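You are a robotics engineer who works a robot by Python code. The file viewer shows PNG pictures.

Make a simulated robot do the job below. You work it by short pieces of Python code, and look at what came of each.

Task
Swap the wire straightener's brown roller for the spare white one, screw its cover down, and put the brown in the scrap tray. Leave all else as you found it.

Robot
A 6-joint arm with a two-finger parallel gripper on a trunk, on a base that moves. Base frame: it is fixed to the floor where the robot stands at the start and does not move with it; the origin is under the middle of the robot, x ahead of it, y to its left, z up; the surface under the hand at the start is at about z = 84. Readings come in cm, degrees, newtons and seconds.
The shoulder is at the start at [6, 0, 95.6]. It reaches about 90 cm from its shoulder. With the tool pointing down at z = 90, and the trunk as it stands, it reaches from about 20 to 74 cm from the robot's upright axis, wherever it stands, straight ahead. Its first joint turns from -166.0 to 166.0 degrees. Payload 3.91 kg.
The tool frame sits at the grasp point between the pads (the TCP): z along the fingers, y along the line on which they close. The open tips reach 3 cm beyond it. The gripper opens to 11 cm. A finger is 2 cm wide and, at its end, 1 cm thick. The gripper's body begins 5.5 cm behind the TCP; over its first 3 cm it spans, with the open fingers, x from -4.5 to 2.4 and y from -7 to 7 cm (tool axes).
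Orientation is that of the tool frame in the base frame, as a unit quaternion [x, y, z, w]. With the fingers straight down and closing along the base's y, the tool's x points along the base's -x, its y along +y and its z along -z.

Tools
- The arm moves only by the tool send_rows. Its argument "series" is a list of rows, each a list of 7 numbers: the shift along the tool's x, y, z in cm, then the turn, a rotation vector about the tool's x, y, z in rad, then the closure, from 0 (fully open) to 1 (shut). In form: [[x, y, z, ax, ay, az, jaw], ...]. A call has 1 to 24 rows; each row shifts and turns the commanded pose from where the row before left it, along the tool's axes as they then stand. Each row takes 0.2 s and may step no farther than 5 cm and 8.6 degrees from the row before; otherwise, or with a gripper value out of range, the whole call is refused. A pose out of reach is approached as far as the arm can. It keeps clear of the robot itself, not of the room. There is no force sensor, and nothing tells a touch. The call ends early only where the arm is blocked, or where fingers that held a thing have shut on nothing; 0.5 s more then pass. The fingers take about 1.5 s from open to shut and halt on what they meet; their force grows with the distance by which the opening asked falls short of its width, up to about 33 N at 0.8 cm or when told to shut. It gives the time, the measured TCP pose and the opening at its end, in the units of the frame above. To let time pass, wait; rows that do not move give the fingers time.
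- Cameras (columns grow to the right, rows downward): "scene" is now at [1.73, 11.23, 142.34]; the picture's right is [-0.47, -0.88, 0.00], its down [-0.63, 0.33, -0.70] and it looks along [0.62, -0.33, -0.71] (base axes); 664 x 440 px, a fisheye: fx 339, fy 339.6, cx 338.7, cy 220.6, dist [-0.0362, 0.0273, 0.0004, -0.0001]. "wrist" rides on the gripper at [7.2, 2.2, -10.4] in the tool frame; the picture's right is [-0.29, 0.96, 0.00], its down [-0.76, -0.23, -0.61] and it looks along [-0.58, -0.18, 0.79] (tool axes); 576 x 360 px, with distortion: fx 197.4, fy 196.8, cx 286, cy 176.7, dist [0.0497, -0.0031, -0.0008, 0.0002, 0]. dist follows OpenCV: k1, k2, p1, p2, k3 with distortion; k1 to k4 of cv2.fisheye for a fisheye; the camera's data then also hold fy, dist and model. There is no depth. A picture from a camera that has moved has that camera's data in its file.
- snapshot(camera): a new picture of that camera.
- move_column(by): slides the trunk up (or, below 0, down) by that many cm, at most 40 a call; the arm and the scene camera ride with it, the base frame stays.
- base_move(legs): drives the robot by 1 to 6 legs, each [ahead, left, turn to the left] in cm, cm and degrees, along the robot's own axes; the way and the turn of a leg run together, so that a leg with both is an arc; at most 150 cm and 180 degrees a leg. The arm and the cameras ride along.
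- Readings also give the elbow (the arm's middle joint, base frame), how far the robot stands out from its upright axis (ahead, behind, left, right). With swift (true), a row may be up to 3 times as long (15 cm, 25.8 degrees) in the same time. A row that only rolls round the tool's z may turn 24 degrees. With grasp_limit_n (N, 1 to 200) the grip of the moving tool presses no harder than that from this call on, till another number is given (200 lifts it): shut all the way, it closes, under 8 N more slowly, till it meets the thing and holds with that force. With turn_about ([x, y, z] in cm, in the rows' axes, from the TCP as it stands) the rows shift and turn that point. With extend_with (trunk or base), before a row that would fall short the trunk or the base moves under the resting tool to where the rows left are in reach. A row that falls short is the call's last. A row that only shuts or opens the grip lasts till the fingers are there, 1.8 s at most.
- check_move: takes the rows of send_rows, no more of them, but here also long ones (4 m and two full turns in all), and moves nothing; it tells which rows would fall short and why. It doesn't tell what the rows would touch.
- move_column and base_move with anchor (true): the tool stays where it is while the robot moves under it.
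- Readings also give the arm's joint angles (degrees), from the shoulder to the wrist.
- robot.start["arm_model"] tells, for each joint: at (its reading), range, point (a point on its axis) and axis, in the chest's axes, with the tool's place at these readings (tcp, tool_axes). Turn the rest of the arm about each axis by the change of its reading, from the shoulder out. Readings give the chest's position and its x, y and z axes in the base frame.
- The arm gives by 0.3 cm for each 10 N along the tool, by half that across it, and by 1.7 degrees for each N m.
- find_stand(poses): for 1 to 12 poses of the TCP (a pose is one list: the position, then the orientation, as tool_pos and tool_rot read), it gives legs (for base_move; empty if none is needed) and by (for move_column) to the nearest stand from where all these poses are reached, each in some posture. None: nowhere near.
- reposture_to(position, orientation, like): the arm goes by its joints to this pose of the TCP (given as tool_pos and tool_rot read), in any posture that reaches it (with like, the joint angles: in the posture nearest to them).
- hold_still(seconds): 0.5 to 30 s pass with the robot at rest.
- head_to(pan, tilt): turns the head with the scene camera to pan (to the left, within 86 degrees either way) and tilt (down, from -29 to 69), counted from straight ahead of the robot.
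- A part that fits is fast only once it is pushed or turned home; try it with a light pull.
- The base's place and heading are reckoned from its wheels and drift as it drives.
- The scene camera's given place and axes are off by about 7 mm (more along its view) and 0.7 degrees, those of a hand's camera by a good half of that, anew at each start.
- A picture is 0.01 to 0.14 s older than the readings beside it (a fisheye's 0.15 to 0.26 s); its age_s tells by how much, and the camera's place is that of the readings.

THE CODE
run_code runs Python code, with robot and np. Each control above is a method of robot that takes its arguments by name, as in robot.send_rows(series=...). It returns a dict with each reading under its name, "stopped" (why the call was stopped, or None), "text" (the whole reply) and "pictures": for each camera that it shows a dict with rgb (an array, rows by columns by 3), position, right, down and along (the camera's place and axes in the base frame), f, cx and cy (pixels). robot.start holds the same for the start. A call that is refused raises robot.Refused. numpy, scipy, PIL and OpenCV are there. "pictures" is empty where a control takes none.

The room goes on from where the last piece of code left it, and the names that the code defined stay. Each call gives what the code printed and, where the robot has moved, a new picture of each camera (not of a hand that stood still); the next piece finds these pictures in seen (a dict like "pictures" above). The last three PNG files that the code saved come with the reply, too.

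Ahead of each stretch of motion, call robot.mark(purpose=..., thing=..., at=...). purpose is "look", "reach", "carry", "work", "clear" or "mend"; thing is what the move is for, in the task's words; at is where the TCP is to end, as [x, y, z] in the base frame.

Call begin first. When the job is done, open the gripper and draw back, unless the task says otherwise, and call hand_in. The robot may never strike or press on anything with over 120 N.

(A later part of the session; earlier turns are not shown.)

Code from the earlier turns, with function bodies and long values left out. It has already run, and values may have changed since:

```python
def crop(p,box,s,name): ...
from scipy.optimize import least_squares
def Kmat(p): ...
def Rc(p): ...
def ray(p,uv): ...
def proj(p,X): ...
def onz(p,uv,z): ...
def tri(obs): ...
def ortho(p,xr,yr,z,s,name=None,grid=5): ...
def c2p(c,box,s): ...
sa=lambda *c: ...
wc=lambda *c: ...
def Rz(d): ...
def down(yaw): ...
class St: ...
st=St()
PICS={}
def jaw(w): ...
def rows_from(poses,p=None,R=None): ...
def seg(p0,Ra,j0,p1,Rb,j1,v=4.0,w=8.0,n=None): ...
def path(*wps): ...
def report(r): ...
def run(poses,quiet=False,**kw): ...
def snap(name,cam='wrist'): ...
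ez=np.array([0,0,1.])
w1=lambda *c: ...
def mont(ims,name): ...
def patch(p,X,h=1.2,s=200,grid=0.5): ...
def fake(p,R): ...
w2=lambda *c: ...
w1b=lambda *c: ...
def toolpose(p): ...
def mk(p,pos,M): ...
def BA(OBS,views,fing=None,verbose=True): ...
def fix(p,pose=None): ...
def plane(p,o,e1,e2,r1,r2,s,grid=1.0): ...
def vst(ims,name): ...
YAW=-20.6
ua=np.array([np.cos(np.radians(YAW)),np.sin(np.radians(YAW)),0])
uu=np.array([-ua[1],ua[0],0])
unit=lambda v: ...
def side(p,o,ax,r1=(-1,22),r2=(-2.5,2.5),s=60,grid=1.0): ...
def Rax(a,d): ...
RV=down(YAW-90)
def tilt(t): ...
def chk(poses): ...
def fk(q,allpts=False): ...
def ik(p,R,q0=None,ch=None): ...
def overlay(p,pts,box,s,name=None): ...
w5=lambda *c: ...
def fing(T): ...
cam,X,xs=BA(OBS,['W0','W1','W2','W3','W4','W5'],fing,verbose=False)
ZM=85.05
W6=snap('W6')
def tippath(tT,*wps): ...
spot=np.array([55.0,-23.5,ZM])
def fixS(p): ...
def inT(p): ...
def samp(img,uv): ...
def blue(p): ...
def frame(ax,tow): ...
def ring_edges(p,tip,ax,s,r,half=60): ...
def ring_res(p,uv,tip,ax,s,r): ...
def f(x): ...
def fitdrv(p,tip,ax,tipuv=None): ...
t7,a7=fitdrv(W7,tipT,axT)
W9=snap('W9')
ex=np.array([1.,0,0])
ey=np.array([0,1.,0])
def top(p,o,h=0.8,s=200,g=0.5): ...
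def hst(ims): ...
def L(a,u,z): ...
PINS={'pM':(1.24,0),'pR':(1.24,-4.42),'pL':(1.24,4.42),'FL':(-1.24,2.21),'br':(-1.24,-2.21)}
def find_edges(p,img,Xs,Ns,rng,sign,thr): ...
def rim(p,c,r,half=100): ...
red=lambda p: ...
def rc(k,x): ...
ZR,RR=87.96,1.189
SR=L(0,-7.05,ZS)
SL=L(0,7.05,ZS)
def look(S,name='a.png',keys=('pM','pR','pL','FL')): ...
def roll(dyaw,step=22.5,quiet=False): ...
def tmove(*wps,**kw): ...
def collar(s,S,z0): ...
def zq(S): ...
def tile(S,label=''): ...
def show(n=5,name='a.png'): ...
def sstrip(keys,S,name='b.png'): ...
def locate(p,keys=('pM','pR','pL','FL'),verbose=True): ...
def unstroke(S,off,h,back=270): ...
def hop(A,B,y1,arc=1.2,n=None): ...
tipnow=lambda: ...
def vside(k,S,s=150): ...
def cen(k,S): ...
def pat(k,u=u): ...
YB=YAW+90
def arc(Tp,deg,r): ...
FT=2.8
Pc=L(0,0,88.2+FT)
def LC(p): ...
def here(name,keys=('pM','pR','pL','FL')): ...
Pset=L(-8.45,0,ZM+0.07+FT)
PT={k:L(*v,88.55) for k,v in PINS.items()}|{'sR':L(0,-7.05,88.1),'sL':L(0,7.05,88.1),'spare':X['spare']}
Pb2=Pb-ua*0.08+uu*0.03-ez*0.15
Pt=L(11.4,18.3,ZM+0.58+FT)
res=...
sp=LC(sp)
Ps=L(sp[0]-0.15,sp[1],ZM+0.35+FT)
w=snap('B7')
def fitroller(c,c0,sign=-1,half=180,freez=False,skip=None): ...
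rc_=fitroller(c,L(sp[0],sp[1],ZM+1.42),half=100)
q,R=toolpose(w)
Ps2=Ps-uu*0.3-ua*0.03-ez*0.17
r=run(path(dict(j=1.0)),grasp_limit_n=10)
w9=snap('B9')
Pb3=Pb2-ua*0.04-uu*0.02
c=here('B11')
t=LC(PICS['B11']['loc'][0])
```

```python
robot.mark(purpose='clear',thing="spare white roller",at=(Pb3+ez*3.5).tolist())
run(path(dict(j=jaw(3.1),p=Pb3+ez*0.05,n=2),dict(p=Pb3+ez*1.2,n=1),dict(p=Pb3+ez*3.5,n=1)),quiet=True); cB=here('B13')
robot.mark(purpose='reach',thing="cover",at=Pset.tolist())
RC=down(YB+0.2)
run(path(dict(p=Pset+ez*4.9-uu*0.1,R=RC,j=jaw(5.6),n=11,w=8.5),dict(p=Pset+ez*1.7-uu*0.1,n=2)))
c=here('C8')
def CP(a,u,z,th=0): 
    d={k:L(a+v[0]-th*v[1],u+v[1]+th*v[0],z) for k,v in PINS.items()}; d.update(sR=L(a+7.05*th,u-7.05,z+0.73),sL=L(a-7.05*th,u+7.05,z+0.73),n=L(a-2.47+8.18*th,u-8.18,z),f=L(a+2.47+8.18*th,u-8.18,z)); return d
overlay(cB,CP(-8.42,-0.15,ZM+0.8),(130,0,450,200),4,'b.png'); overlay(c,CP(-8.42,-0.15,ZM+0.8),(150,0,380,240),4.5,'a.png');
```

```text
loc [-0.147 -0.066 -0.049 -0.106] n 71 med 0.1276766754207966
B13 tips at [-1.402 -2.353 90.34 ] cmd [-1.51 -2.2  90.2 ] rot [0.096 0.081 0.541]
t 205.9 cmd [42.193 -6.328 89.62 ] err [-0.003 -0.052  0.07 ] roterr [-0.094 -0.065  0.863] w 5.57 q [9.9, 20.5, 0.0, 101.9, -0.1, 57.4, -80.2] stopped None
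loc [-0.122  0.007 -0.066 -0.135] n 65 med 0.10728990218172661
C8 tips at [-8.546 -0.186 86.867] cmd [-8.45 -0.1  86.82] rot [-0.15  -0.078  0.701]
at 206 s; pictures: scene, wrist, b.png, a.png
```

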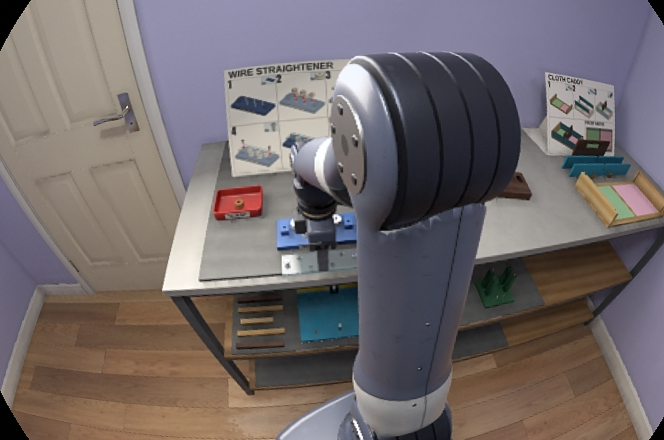

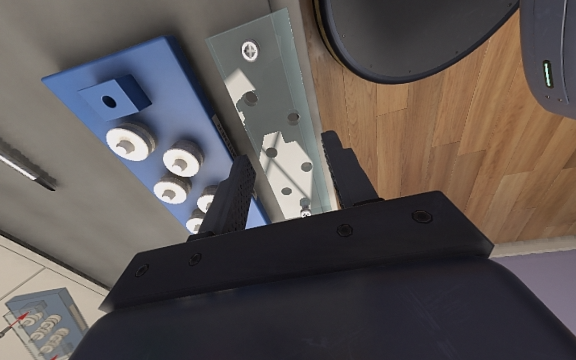

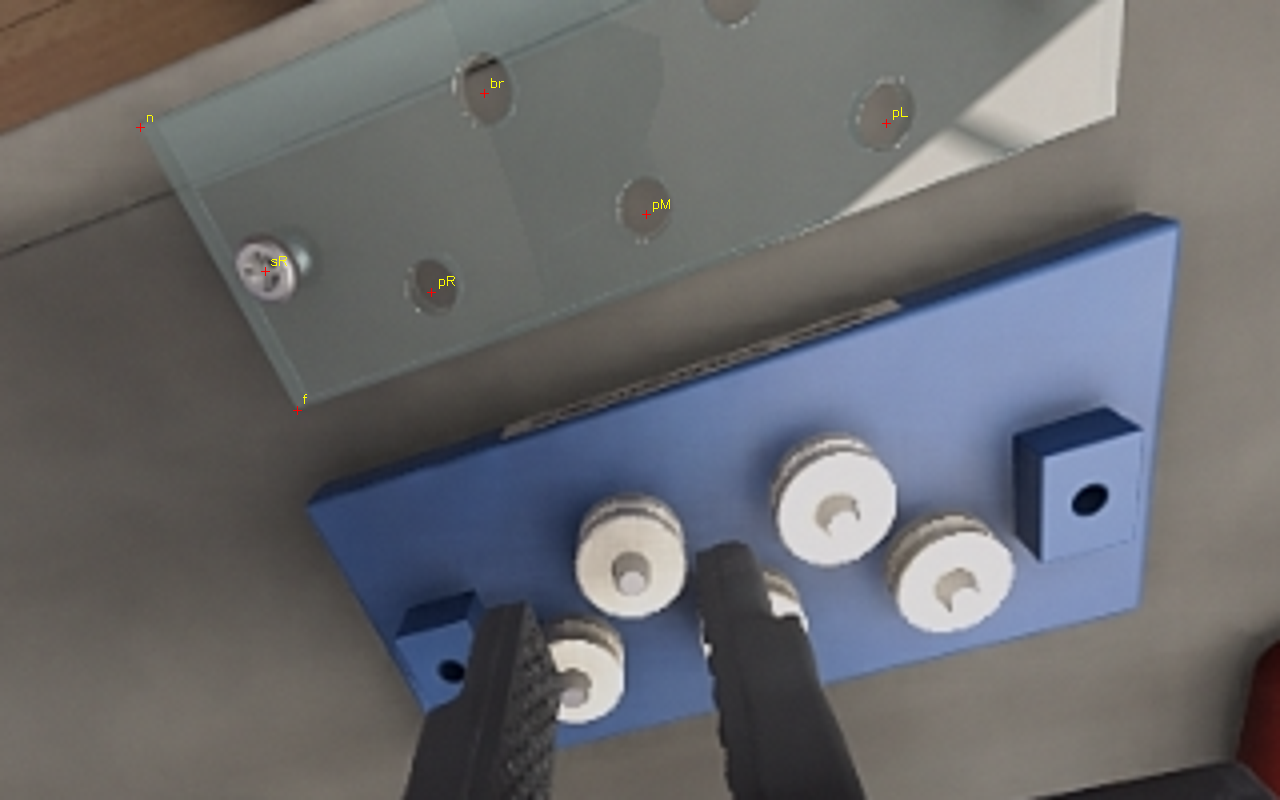

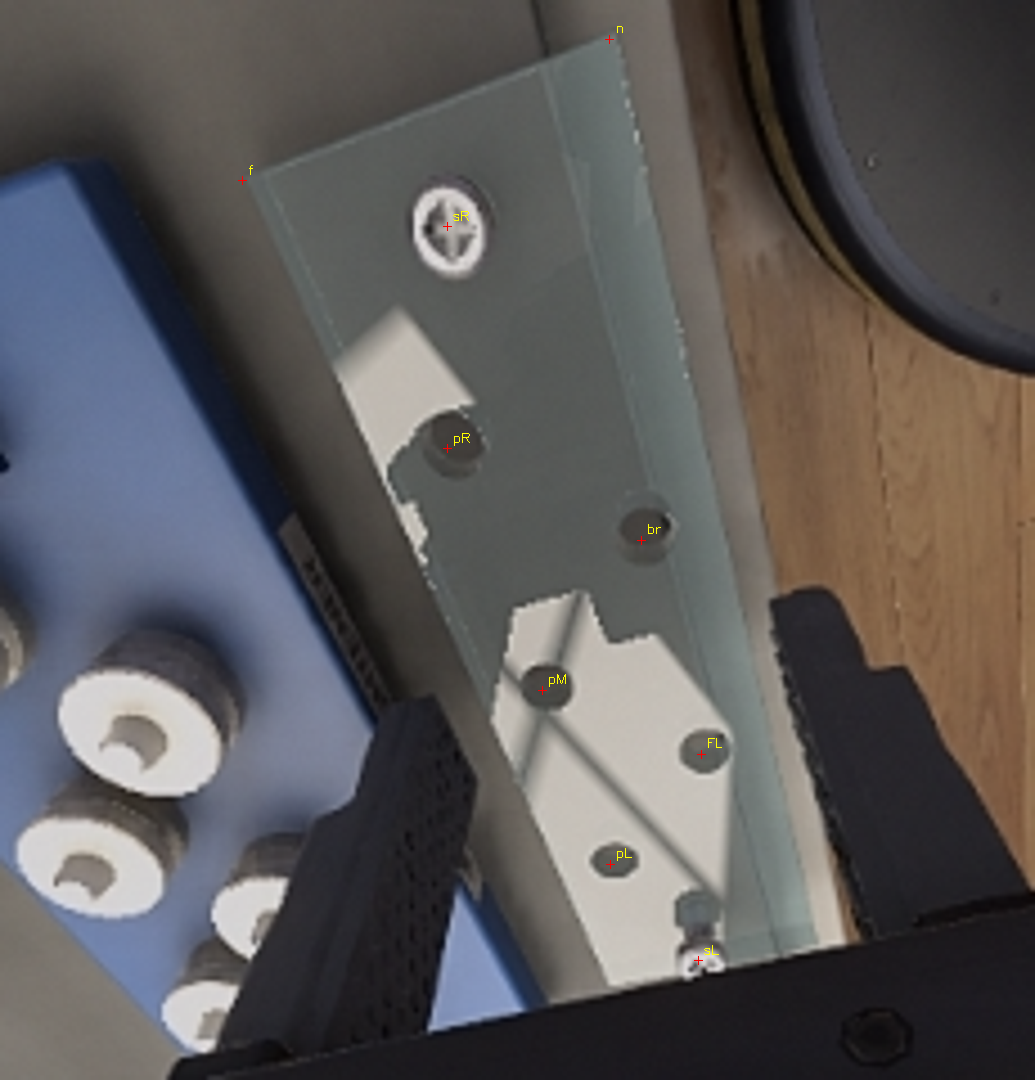

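```python
RC=down(YB-0.5); Pg2=Pset-uu*0.08-ez*0.08+ua*0.03
run(path(dict(p=Pg2+ez*0.5,R=RC,n=2),dict(p=Pg2,n=2)))
r=run(path(dict(j=1.0)),grasp_limit_n=12); w=snap('C9'); assert 4.8<r['grip_width']<5.05
robot.mark(purpose='carry',thing="cover",at=Pc.tolist())
Pc2=Pc-ua*0.08
run(path(dict(p=Pg2+ez*0.7,n=2),dict(p=Pg2+ez*3.2,n=2),dict(p=Pg2+ez*5.2+ua*1,n=1),dict(p=Pc2+ez*2.2-ua*0.6,n=3),dict(p=Pc2+ez*1.6,n=1),dict(p=Pc2+ez*0.75,n=2)))
c=here('C10'); PT={k:L(*v,88.55) for k,v in PINS.items()}|{'hole':L(0,-7.05,88.1),'holeL':L(0,7.05,88.1)}
mont([overlay(fix(PICS['C4'],PICS['C4']['loc']),PT,(190,0,370,230),4),overlay(c,PT,(190,0,370,230),4)],'a.png')
```

```text
t 207.0 cmd [42.228 -6.32  87.84 ] err [ 0.062 -0.26   0.18 ] roterr [-0.095 -0.065  0.896] w 5.57 q [10.1, 22.5, 0.0, 103.0, -0.2, 54.4, -79.8] stopped None
t 208.3 cmd [42.228 -6.32  87.84 ] err [ 0.042 -0.27   0.13 ] roterr [-0.03  -0.159  0.896] w 4.97 q [10.3, 22.5, 0.0, 103.0, 0.2, 54.3, -80.2] stopped None
t 211.0 cmd [50.063 -9.18  91.75 ] err [-0.093 -0.02   0.02 ] roterr [ 0.035 -0.254  0.896] w 4.97 q [12.0, 29.7, 0.0, 84.3, 0.2, 65.9, -81.8] stopped None
loc [-0.005 -0.021 -0.02  -0.167] n 72 med 0.21025355225844608
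C10 tips at [-0.11  -0.095 88.994] cmd [-0.08 -0.   88.95] rot [ 0.118 -0.222  0.705]
at 211 s; pictures: scene, wrist, a.png
```

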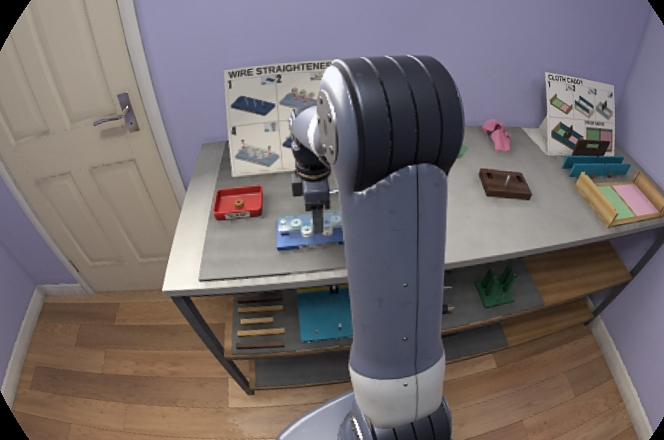

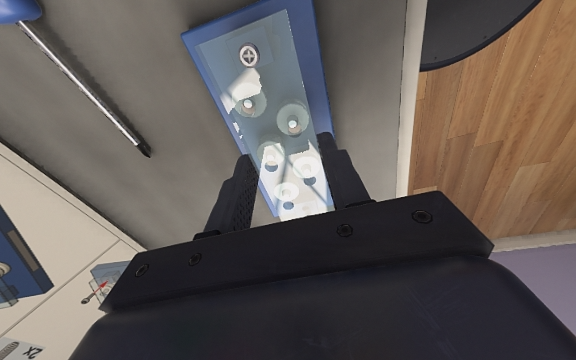

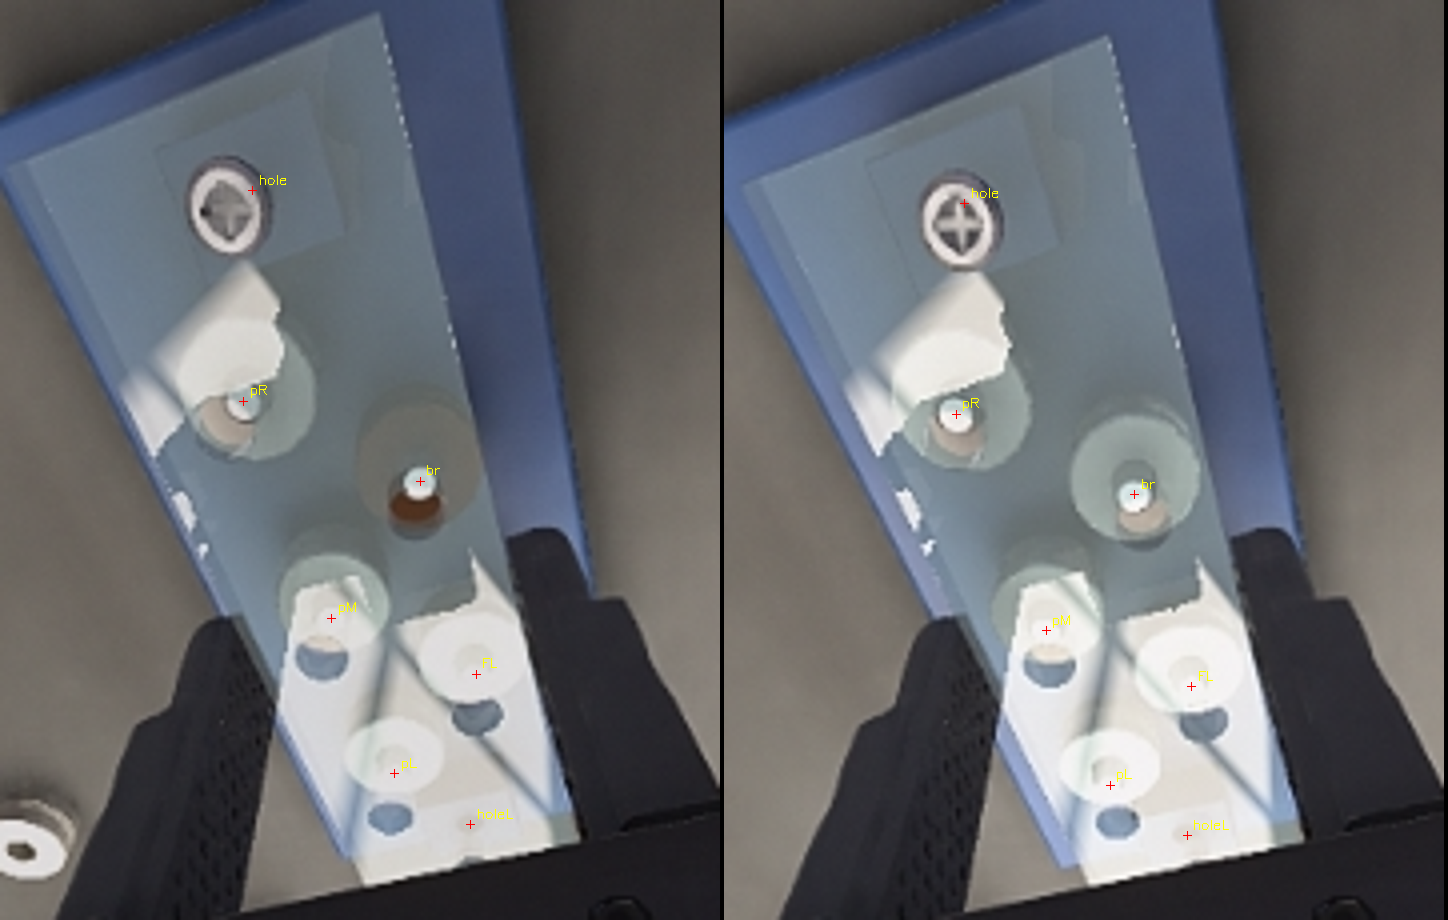

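```python
CM={k:(*v,0) for k,v in PINS.items()}|dict(n=(-2.47,-8.18,0),f=(2.47,-8.18,0))
def fitcover(c,obs,z0):
    def f(x): return np.r_[np.concatenate([proj(c,L(x[0]+CM[k][0]-x[3]*CM[k][1],x[1]+CM[k][1]+x[3]*CM[k][0],x[2]+x[4]*CM[k][1]))-uv for k,uv in obs.items()]),(x[2]-z0)/0.2,x[4]/0.02]
    s=least_squares(f,[0,0,z0,0,0]); x=s.x; print('cover a,u,z',x[:3],'yaw',np.degrees(x[3]),'pitch',np.degrees(x[4]),'res',s.fun.round(1)); return x
g=lambda *u:c2p(u,(190,0),4)
c4=fix(PICS['C4'],PICS['C4']['loc']); c2_=fix(PICS['C2'],PICS['C2']['loc'])
fitcover(c2_,dict(n=g(390,8),f=g(17,160),pM=g(326.5,657),FL=g(482,713),pL=g(394,815)),88.93)
fitcover(c4,dict(n=g(380,13),f=g(8,165),pM=g(322,658),FL=g(477,716),pL=g(391,818.5)),89.98)
x=fitcover(c,dict(n=g(385,37),f=g(13,185),pM=g(325.5,666),FL=g(479.5,722),pL=g(393.5,822.5)),89.7)
print('screw',LC(onz(c,g(236,223),x[2]+0.31)),LC(onz(c2_,g(226,211),89.66)))
```

```text
cover a,u,z [-0.018 -0.022 88.901] yaw -0.15972119194794154 pitch 0.04412939655901377 res [ 0.1  0.  -0.2  0.1  0.  -0.4  0.   0.1  0.   0.2 -0.1  0. ]
cover a,u,z [ 0.102 -0.035 90.031] yaw -0.015226883100944182 pitch 0.03722929557870947 res [ 0.  -0.   0.   0.1 -0.1 -0.   0.1 -0.1 -0.2 -0.1  0.3  0. ]
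cover a,u,z [-0.119  0.083 89.768] yaw 0.20790254129120994 pitch -0.5030864884947239 res [-0.2 -0.3  0.4  0.2 -0.1  0.  -0.   0.1 -0.2 -0.   0.3 -0.4]
screw [-0.204 -6.951 90.078] [-0.026 -7.016 89.66 ]
at 211 s; pictures: none, as the robot has not moved
```

```python
cobs=dict(n=g(385,37),f=g(13,185),pM=g(325.5,666),FL=g(479.5,722),pL=g(393.5,822.5))
RC=down(YB-0.8)
run(path(dict(p=st.p+ua*0.11-uu*0.10-ez*0.3,R=RC,n=2))); c=here('C11'); x=fitcover(c,cobs,89.47)
overlay(c,PT,(190,0,370,230),4,'a.png');
```

```text
t 211.5 cmd [50.131 -9.312 91.45 ] err [-0.051 -0.078  0.25 ] roterr [0.254 0.034 0.624] w 4.97 q [12.1, 30.0, 0.0, 84.2, 0.2, 65.7, -81.5] stopped None
loc [ 0.005  0.04  -0.129 -0.178] n 73 med 0.1925781902887751
C11 tips at [ 0.036 -0.179 88.759] cmd [ 0.03 -0.1  88.65] rot [ 0.268 -0.081  0.526]
cover a,u,z [ 0.03  -0.001 89.533] yaw -0.27564106495072416 pitch -0.4344605993185449 res [-0.2 -0.3  0.4  0.2 -0.1  0.1 -0.   0.1 -0.2 -0.   0.3 -0.4]
at 212 s; pictures: scene, wrist, a.png
```

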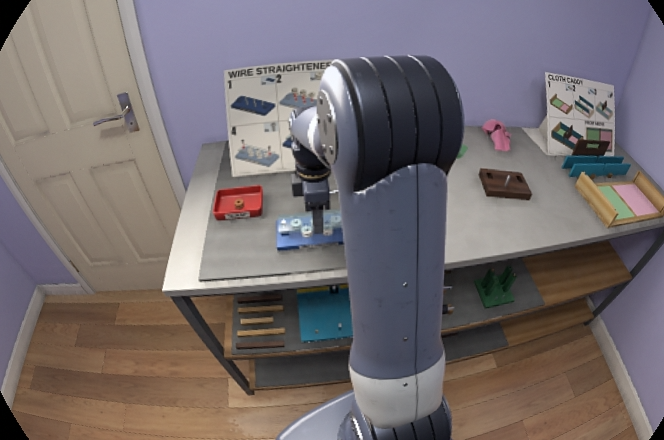

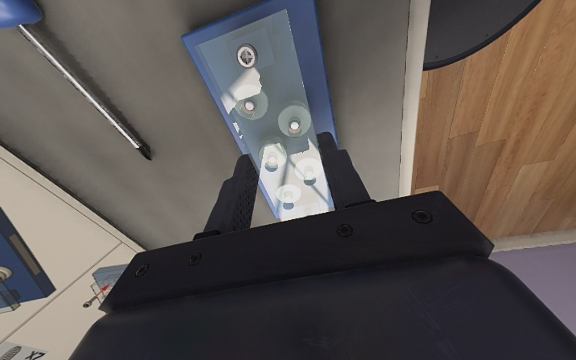

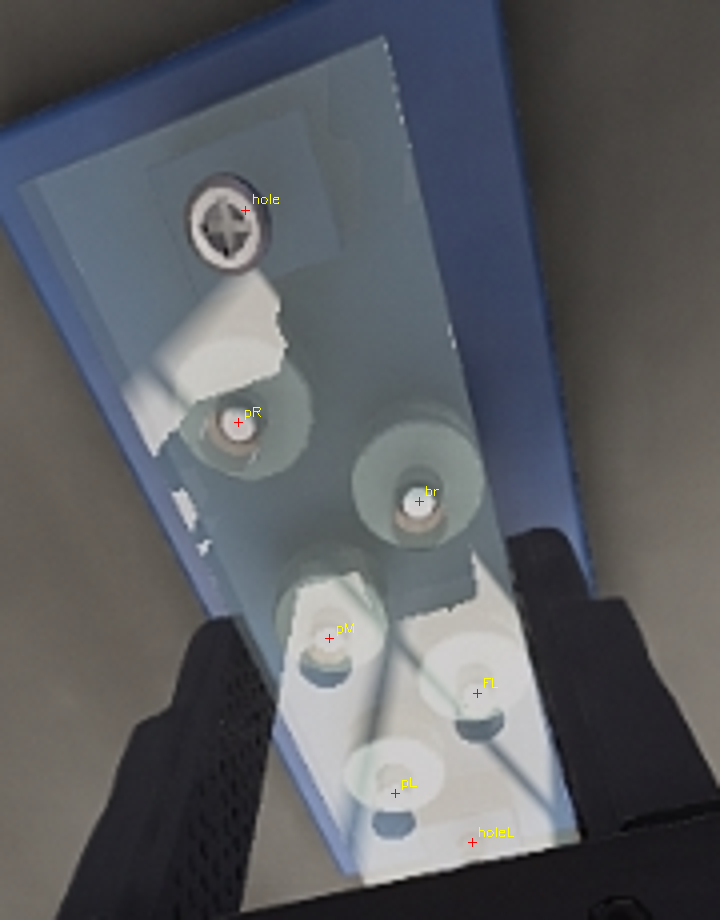

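```python
run(path(dict(p=st.p-ua*0.04-ez*0.7,n=4))); c=here('C12'); x=fitcover(c,cobs,88.93)
mont([overlay(c2_,PT,(190,0,370,230),4),overlay(c,PT,(190,0,370,230),4)],'a.png');
```

```text
t 212.5 cmd [50.093 -9.298 90.75 ] err [ 0.087 -0.082  0.33 ] roterr [ 0.224 -0.125  0.624] w 4.97 q [12.0, 30.5, 0.0, 84.6, 0.2, 64.8, -81.4] stopped None
loc [-0.041  0.036 -0.024 -0.177] n 68 med 0.19175632731509623
C12 tips at [ 0.01  -0.144 88.235] cmd [-0.01 -0.1  87.95] rot [ 0.171 -0.16   0.53 ]
cover a,u,z [ 0.004  0.034 89.008] yaw -0.2686091329353197 pitch -0.4793977484273202 res [-0.2 -0.3  0.4  0.2 -0.1  0.  -0.   0.1 -0.2 -0.   0.4 -0.4]
at 212 s; pictures: scene, wrist, a.png
```

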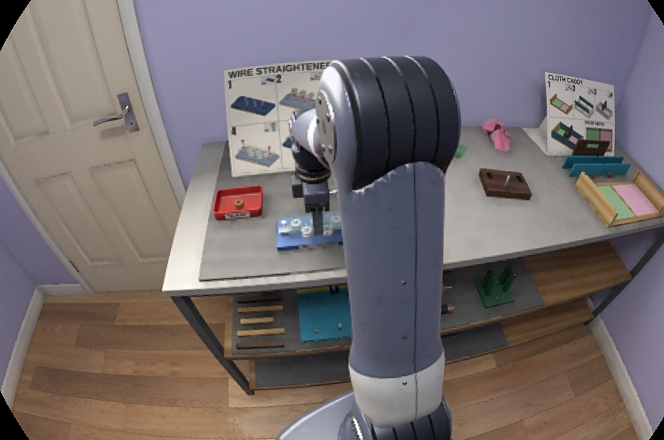

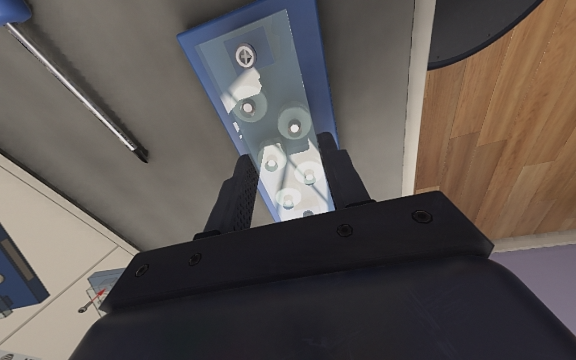

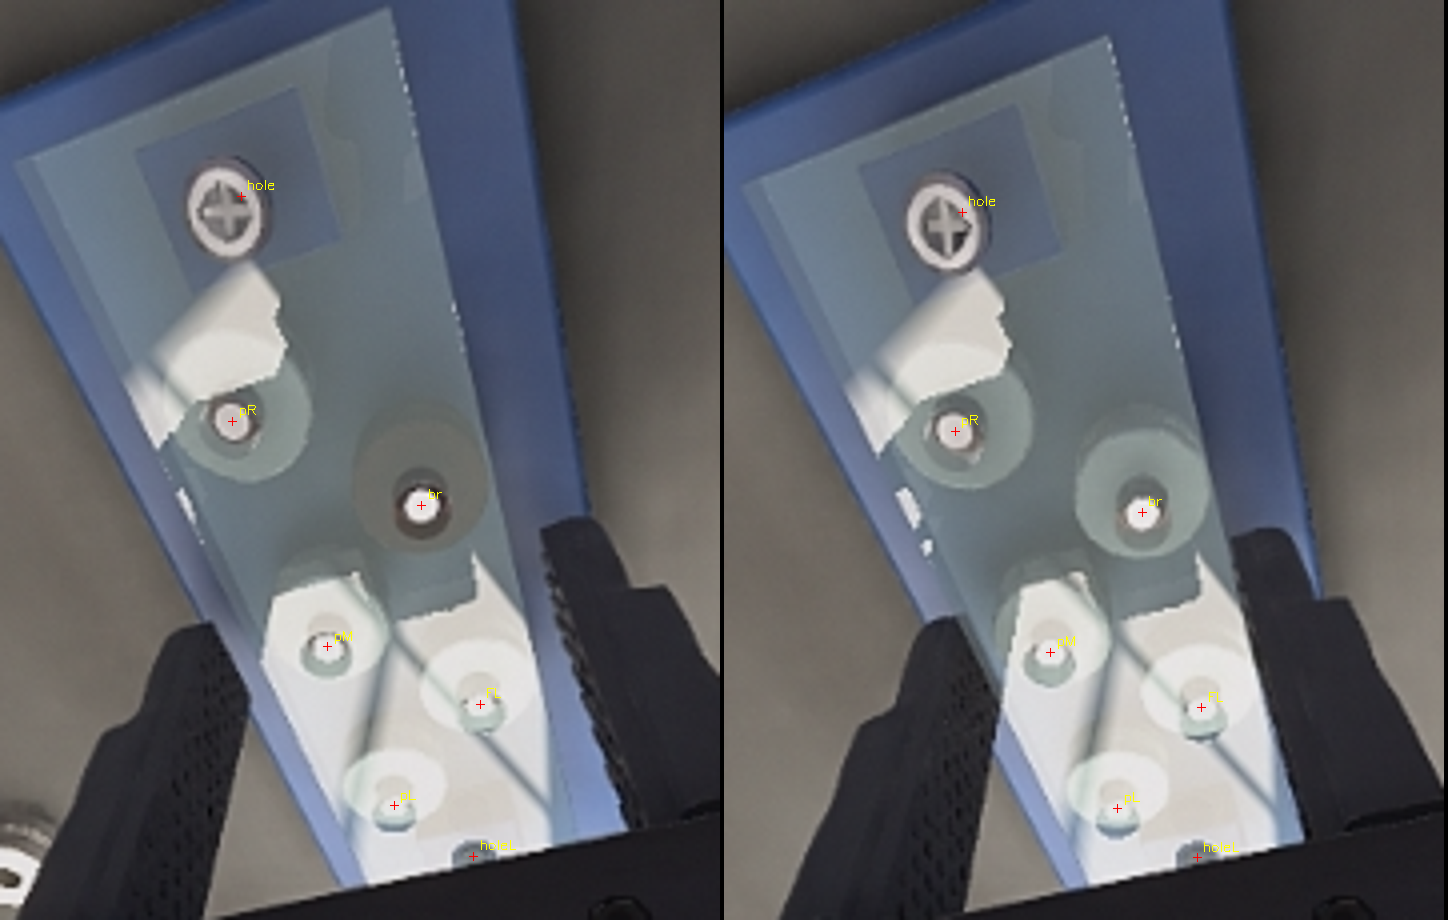

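```python
robot.mark(purpose='clear',thing="cover",at=(Pc+ez*3).tolist())
run(path(dict(p=st.p+ez*0.1,j=jaw(5.3),n=1),dict(j=jaw(5.8),n=1),dict(p=Pc+ez*1,n=1),dict(p=Pc+ez*3,n=1))); c=here('C13')
c7=fix(PICS['B7']); c3L=fix(PICS['L3'])
tip1,res=tri([(c7,(203.5,170.5)),(fix(PICS['C12'],PICS['C12']['loc']),(147,163)),(fix(PICS['C8'],PICS['C8']['loc']),(55,191)),(fix(PICS['B5']),(94,222))]); print(LC(tip1),res)
ax1=unit(-uu+ez*0.075)
vst([side(cc,tip1,ax1) for cc in (c7,c3L,c)],'b.png')
mont([overlay(c,PT,(190,0,370,230),4),np.vstack([top(c,SR+ez*0.42),top(c,SL+ez*0.42)])],'a.png')
```

```text
t 213.7 cmd [50.138 -9.208 94.   ] err [0.122 0.128 0.15 ] roterr [ 0.159 -0.03   0.624] w 5.84 q [11.8, 28.3, 0.0, 82.0, 0.1, 69.6, -81.2] stopped None
loc [-0.061 -0.059  0.014 -0.086] n 64 med 0.19095978087701837
C13 tips at [ 0.054  0.002 91.342] cmd [ 0.   0.  91.2] rot [ 0.153 -0.131  0.615]
[13.097 -1.656 85.698] [array([ 0.3, -1.2]), array([-0.6,  0.4]), array([-2.1,  0.1]), array([ 0.2, -0.6])]
at 214 s; pictures: scene, wrist, b.png, a.png
```

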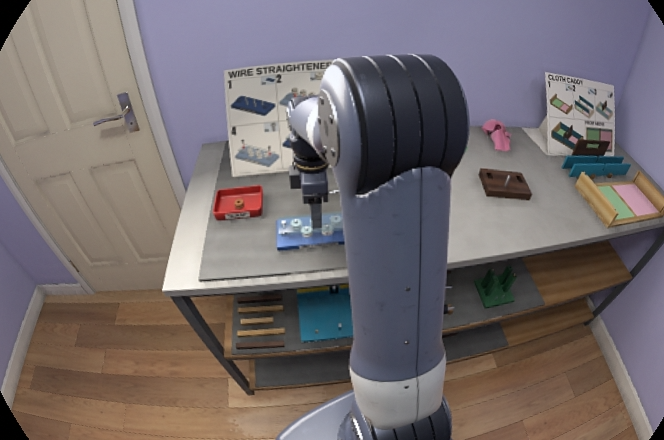

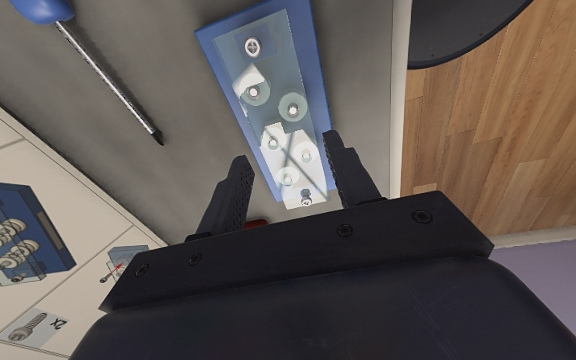

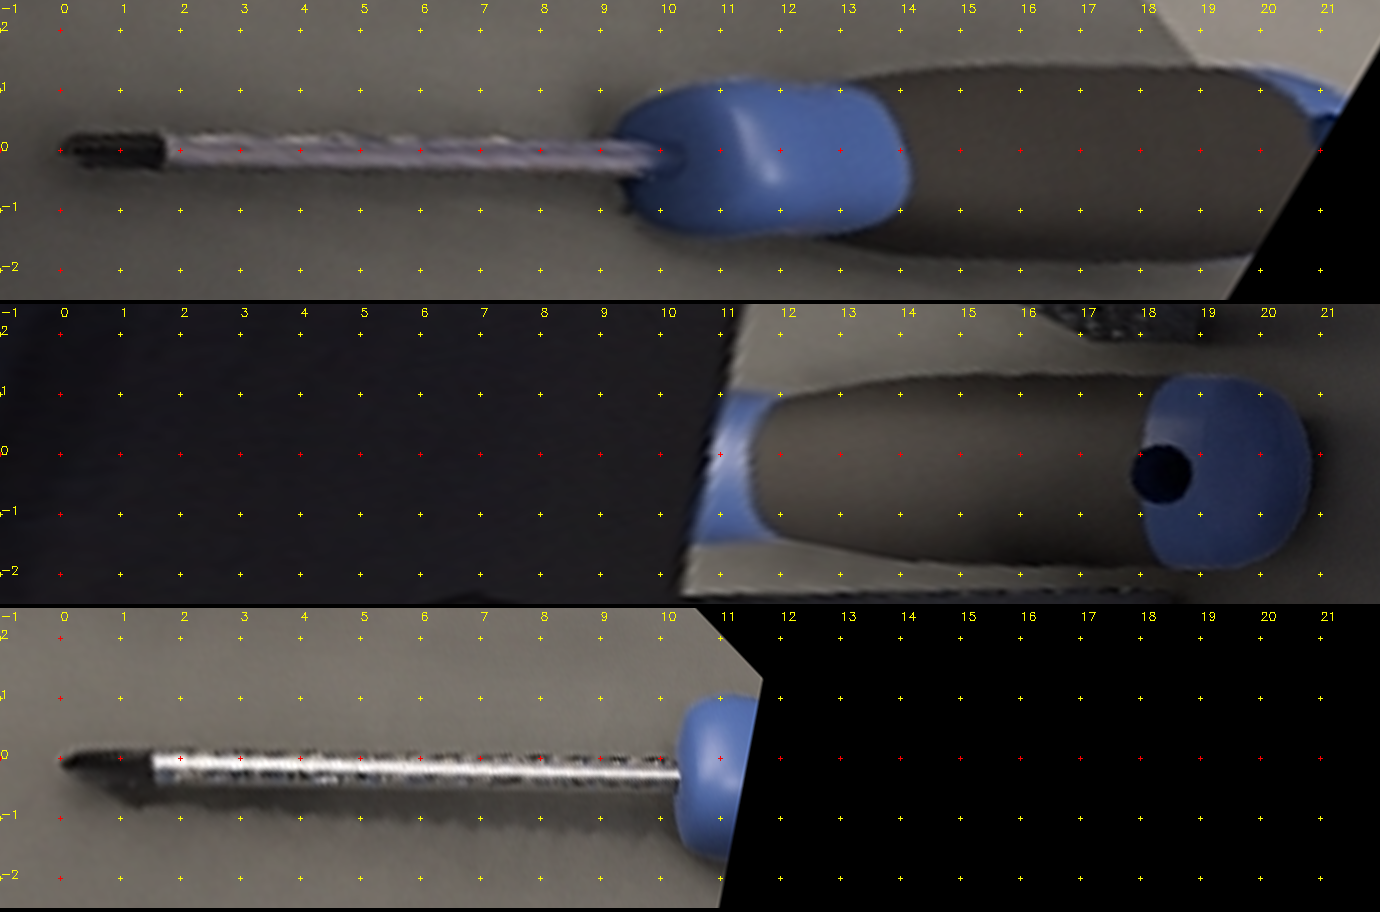

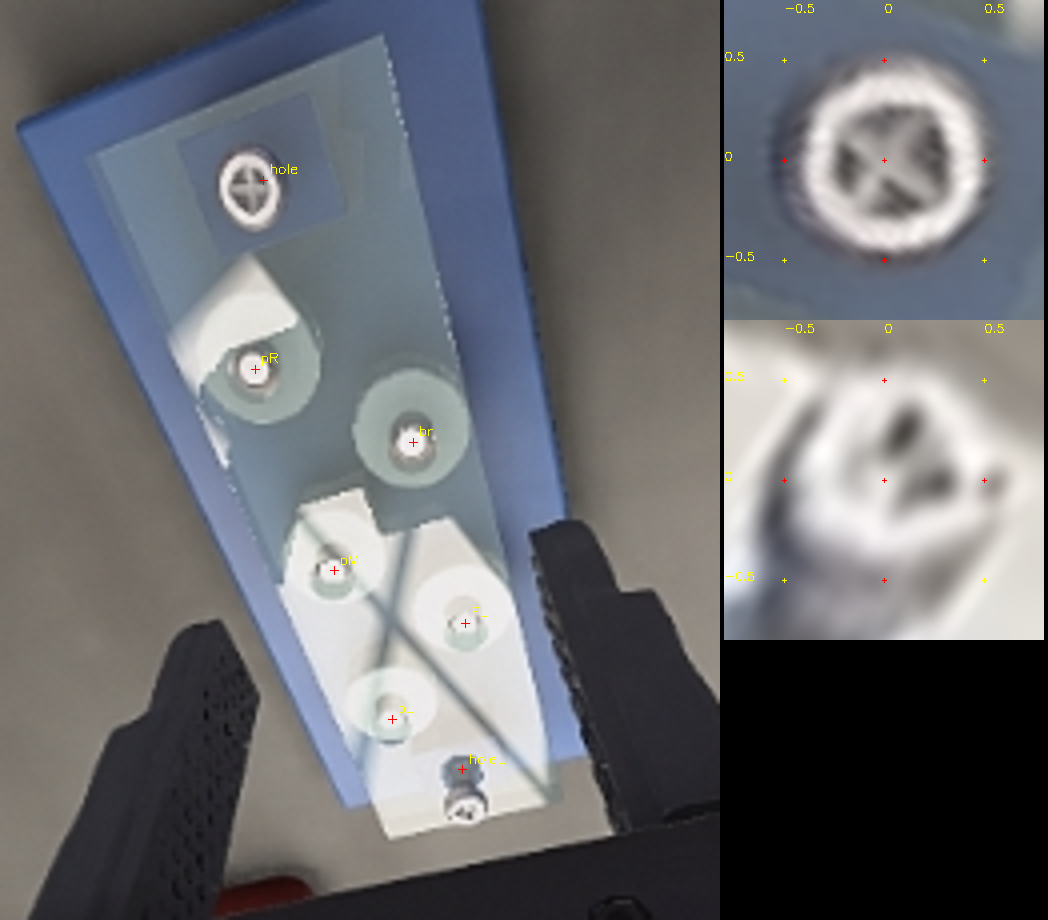

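```python
tip1=L(13.1,-1.66,85.6); ax1=unit(L(12.82,-19.6,86.9)-tip1); G=tip1+ax1*18.35
YD=YAW-0.9; ua1=Rz(YD).apply(ex); uu1=Rz(YD).apply(ey)
RV1=down(YD-90-0.5); tilt1=lambda t:Rax(ua1,t)*RV1
Rg=tilt1(48); zt=Rg.apply([0,0,1]); Pg=G-zt*1.9; Ppre=Pg-zt*2.3
print(ik(Ppre,Rg,np.array([50,68,0,30,41,105,60.])))
robot.mark(purpose='reach',thing="screwdriver",at=Pg.tolist())
run(path(dict(p=L(4,-2.2,94.5),R=down(YAW),j=jaw(4.8),n=5)),swift=True); c=here('D1')
mont([top(c,SL+ez*0.42,s=300),top(c,SR+ez*0.42,s=300)],'b.png')
run(path(dict(p=L(10,-13,95.5),R=Rax(ua1,15)*down(YAW-65),w=8.3),dict(p=Ppre+ez*2.2,R=tilt1(36),w=8.3),dict(p=Ppre,R=Rg,n=2)))
w=snap('D2'); c=fix(w); print(toolpose(w)[0]-st.p)
overlay(c,{str(s):tip1+ax1*s for s in (4,6,8,10)}|{'hang':tip1+ax1*19.15+ez*1.3,'h1':X['h1'],'h2':X['h2']},(150,0,400,220),4.5,'a.png');
```

```text
(array([ 49.333,  67.679,   0.   ,  32.339,  42.394, 103.02 ,  63.869]), np.float64(1.2957053926801927e-25))
t 215.3 cmd [ 53.108 -12.675  94.5  ] err [ 0.172  0.065 -0.02 ] roterr [0.02  0.113 0.79 ] w 4.7 q [15.0, 33.5, 0.0, 73.2, 0.0, 73.4, 4.9] stopped None
loc [ 0.005 -0.01   0.011 -0.108] n 65 med 0.0927430139596333
D1 tips at [ 4.116 -2.123 91.738] cmd [ 4.  -2.2 91.7] rot [-0.036  0.122  0.703]
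t 219.7 cmd [ 53.966 -35.304  89.736] err [ 0.434  0.074 -0.046] roterr [-0.097  0.021  0.765] w 4.7 q [49.0, 68.4, 0.0, 30.7, 42.4, 103.9, 64.2] stopped None
[ 0.391  0.048 -0.002]
at 220 s; pictures: scene, wrist, b.png, a.png
```

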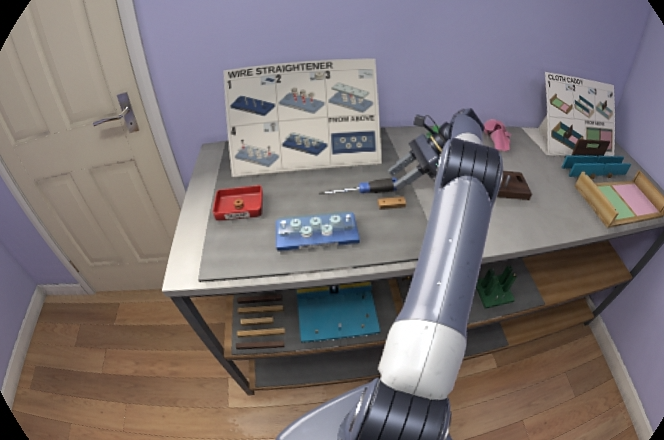

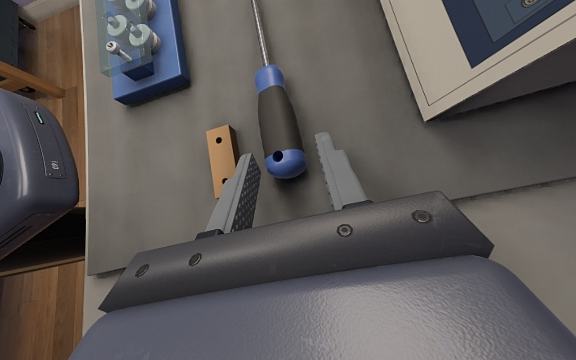

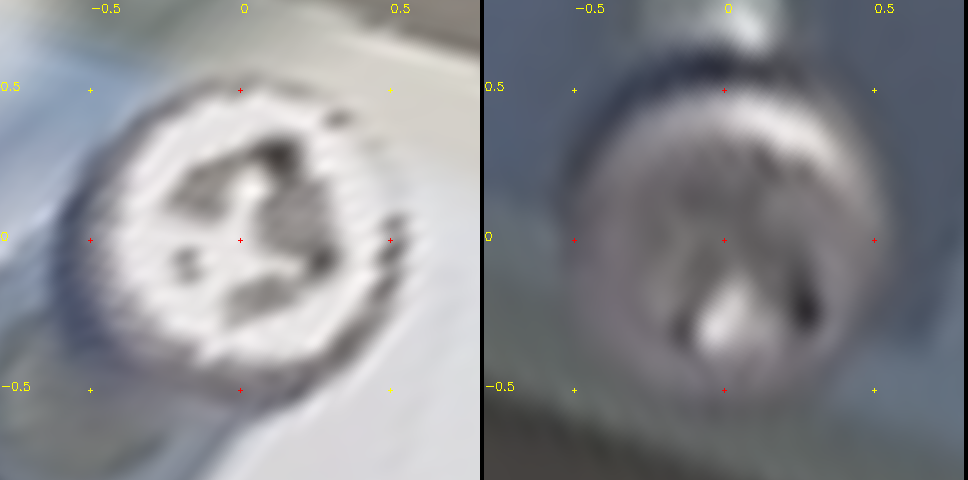

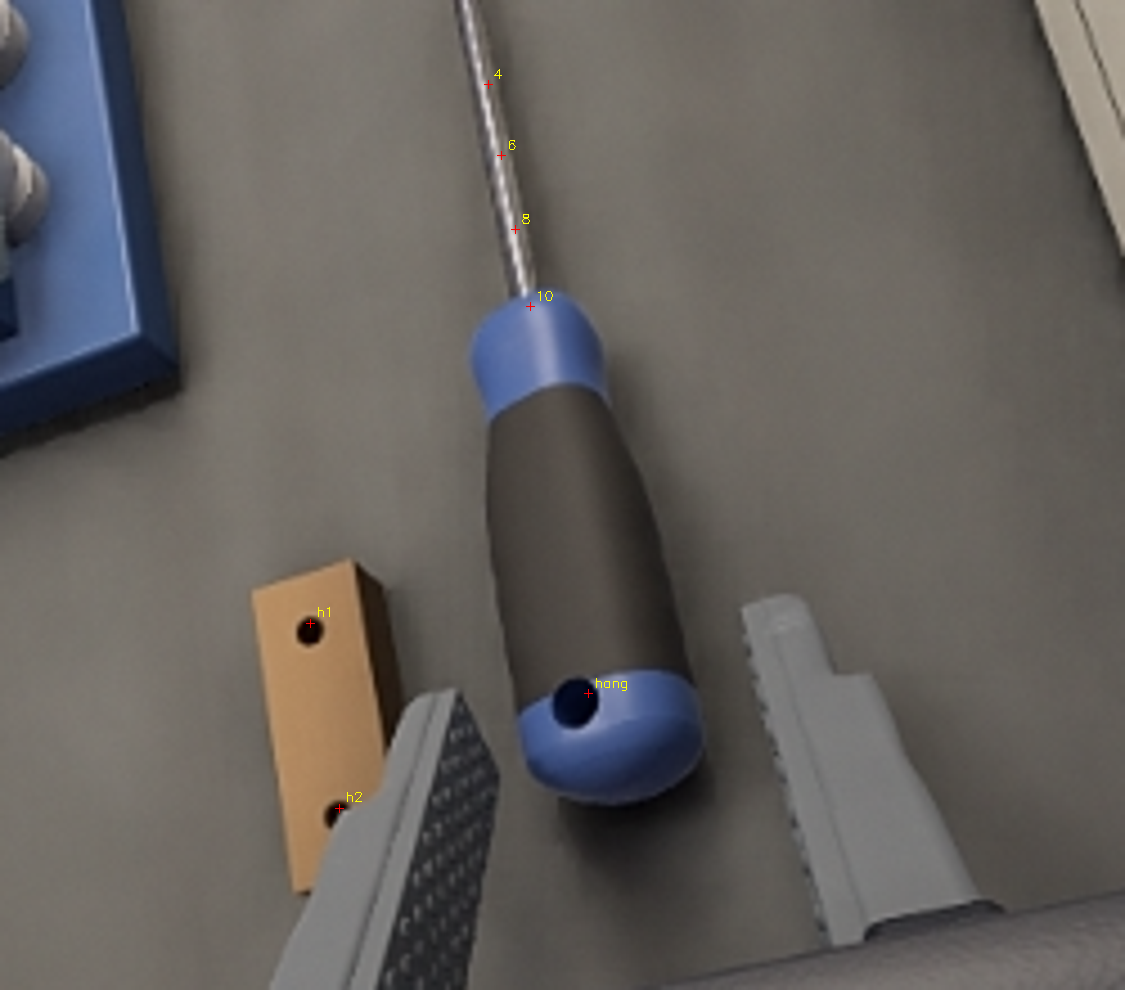

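```python
st.p=st.p+np.array([0.37,0.03,0.06]); st.R=Rz(0.7)*st.R
RV1=down(YD-90); Rg=tilt1(48); zt=Rg.apply([0,0,1]); G=tip1+ax1*18.45; Pg=G-zt*1.95
run(path(dict(p=Pg,R=Rg,n=3)))
r=run(path(dict(j=1.0)),grasp_limit_n=200); w=snap('D3')
mont([overlay(W6,{},(220,0,360,220),4),overlay(w,{},(220,0,360,220),4)],'a.png')
t6,a6=fitdrv(W6,t7,a7); tD,aD=fitdrv(w,t7,a7)
```

```text
t 220.8 cmd [ 54.542 -33.841  88.238] err [ 0.118  0.071 -0.068] roterr [-0.022  0.06  -0.055] w 4.7 q [48.0, 67.1, 0.0, 36.0, 42.4, 99.9, 62.2] stopped None
t 221.5 cmd [ 54.542 -33.841  88.238] err [ 0.098  0.041 -0.038] roterr [ 0.102 -0.039 -0.109] w 3.25 q [48.1, 67.2, 0.0, 35.8, 42.5, 100.0, 62.2] stopped None
tip [11.477  0.082 16.629] lean [40.232  0.342] at s=18 [-0.149 -0.     2.887] rms 0.4509131879040455 [16, 22]
tip [11.505 -0.118 16.601] lean [40.758 -0.494] at s=18 [-0.246 -0.     2.966] rms 0.4587436715374256 [16, 22]
at 222 s; pictures: scene, wrist, a.png
```

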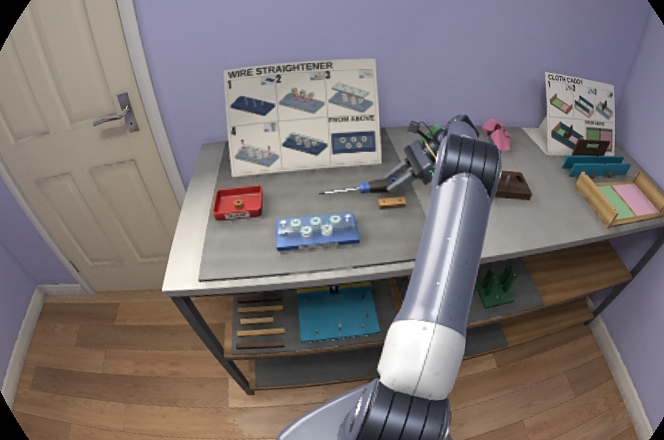

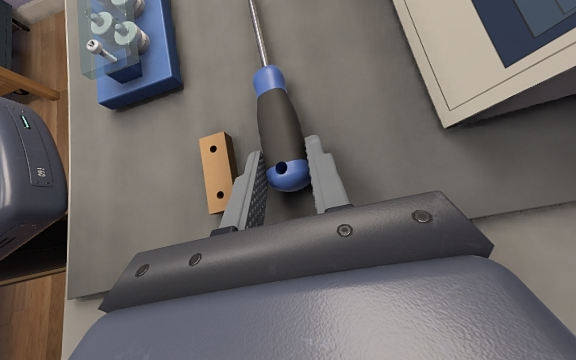

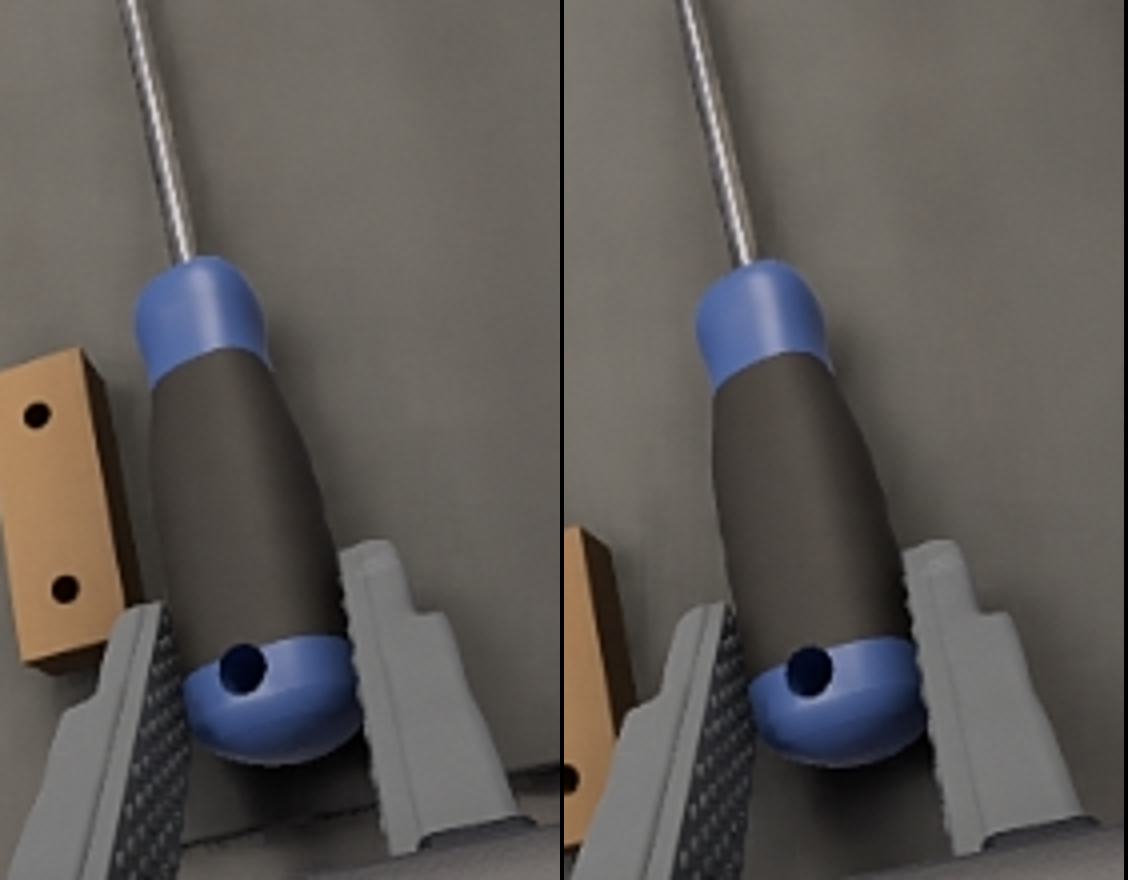

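```python
tT=np.array([11.25,0,16.62]); Rup=tilt(-37.4); t0=st.p+st.R.apply(tT)
robot.mark(purpose='carry',thing="screwdriver",at=(spot+ez*20.1).tolist())
run(tippath(tT,dict(p=t0+ez*0.4,n=1),dict(p=t0+ez*2.0,R=tilt(44),n=2),dict(p=spot+ez*1.3,R=Rup,w=7.5),dict(p=spot+ez*0.15,n=3)))
robot.mark(purpose='work',thing="screwdriver",at=(spot+ez*18.3).tolist())
piv=np.array([0,0,1.87]); c0=st.p+st.R.apply(piv)
run(tippath(piv,dict(n=2),dict(p=c0-ez*0.4,n=1),dict(p=c0-ez*0.65,R=tilt(-8),n=7)),grasp_limit_n=3)
w=snap('D4'); overlay(fix(w),{'':spot},(240,50,340,210),6,'a.png'); print(proj(fix(w),spot))
```

```text
t 226.0 cmd [ 55.407 -22.417 105.236] err [ 0.063  0.177 -0.026] roterr [ 0.342 -0.029 -0.141] w 3.22 q [11.4, 40.3, 0.0, 50.8, -36.6, 94.7, 98.1] stopped None
t 228.7 cmd [ 55.099 -23.236 104.952] err [-0.059  0.036  0.118] roterr [-0.056 -0.364  0.139] w 3.19 q [22.4, 38.4, 0.0, 47.7, -7.9, 93.3, 87.8] stopped None
[279.871  76.157]
at 229 s; pictures: scene, wrist, a.png
```

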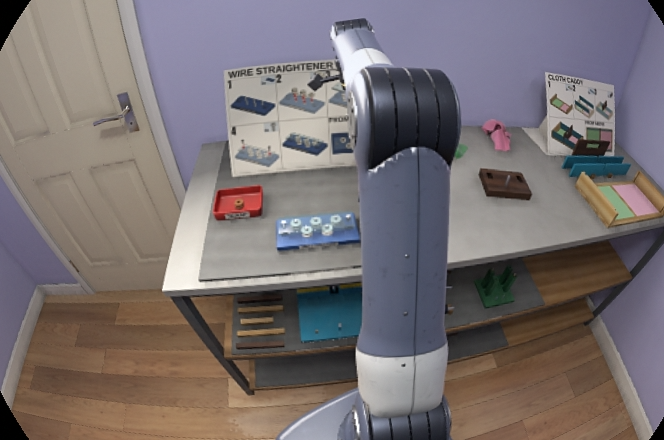

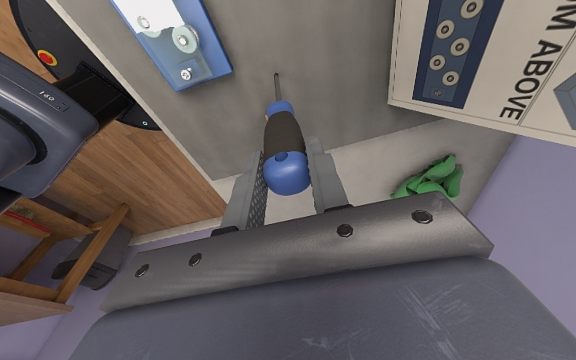

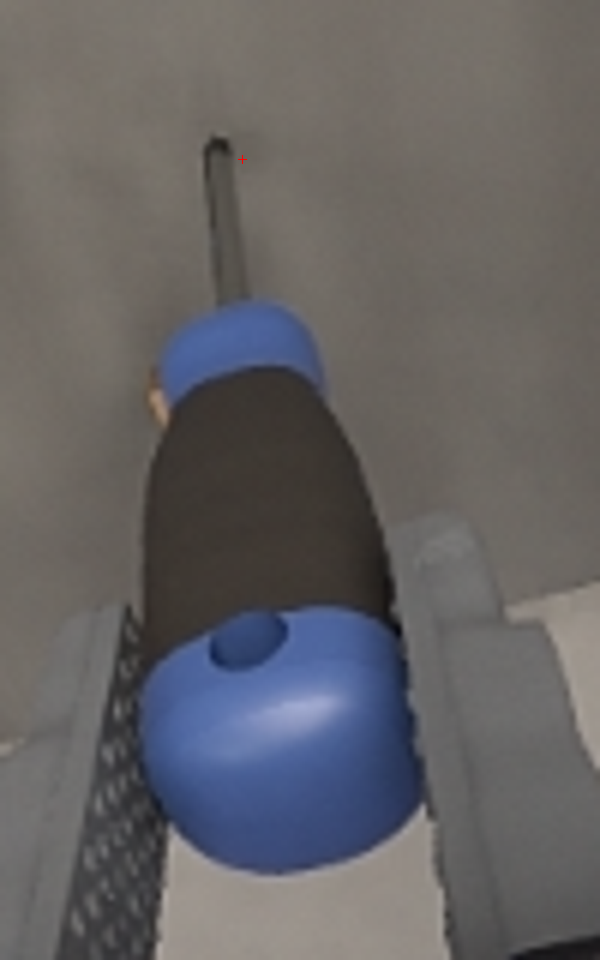

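```python
tw=onz(fix(w),c2p((218,146),(240,50),6),ZM); print(tw,tw-spot)
c1=st.p+st.R.apply(piv); c2=np.array([tw[0],tw[1],c1[2]-0.35])
run(tippath(piv,dict(p=c2,R=RV,n=3),dict(p=c2-ez*1.35,n=4)))
run(path(dict(n=2)),grasp_limit_n=200); st.yaw=YAW-90
w=snap('D5'); print(toolpose(w)[0])
mont([overlay(inT(W9),{},(250,85,325,215),5),overlay(inT(w),{},(250,85,325,215),5),overlay(inT(w),{'':np.array([0,0,18.3])},(274,86,298,122),18)],'a.png')
```

```text
[ 54.753 -22.949  85.05 ] [-0.247  0.551  0.   ]
t 230.5 cmd [ 54.753 -22.949 103.271] err [-0.013 -0.021  0.249] roterr [ 0.     0.    -0.082] w 3.21 q [25.2, 38.2, 0.0, 50.2, 0.0, 91.6, 85.5] stopped None
t 231.0 cmd [ 54.753 -22.949 103.271] err [ 0.017 -0.031  0.229] roterr [ 0.029  0.159 -0.082] w 3.14 q [25.2, 38.4, 0.0, 49.9, 0.0, 91.8, 85.5] stopped None
[ 54.834 -23.017 103.543]
at 231 s; pictures: scene, wrist, a.png
```

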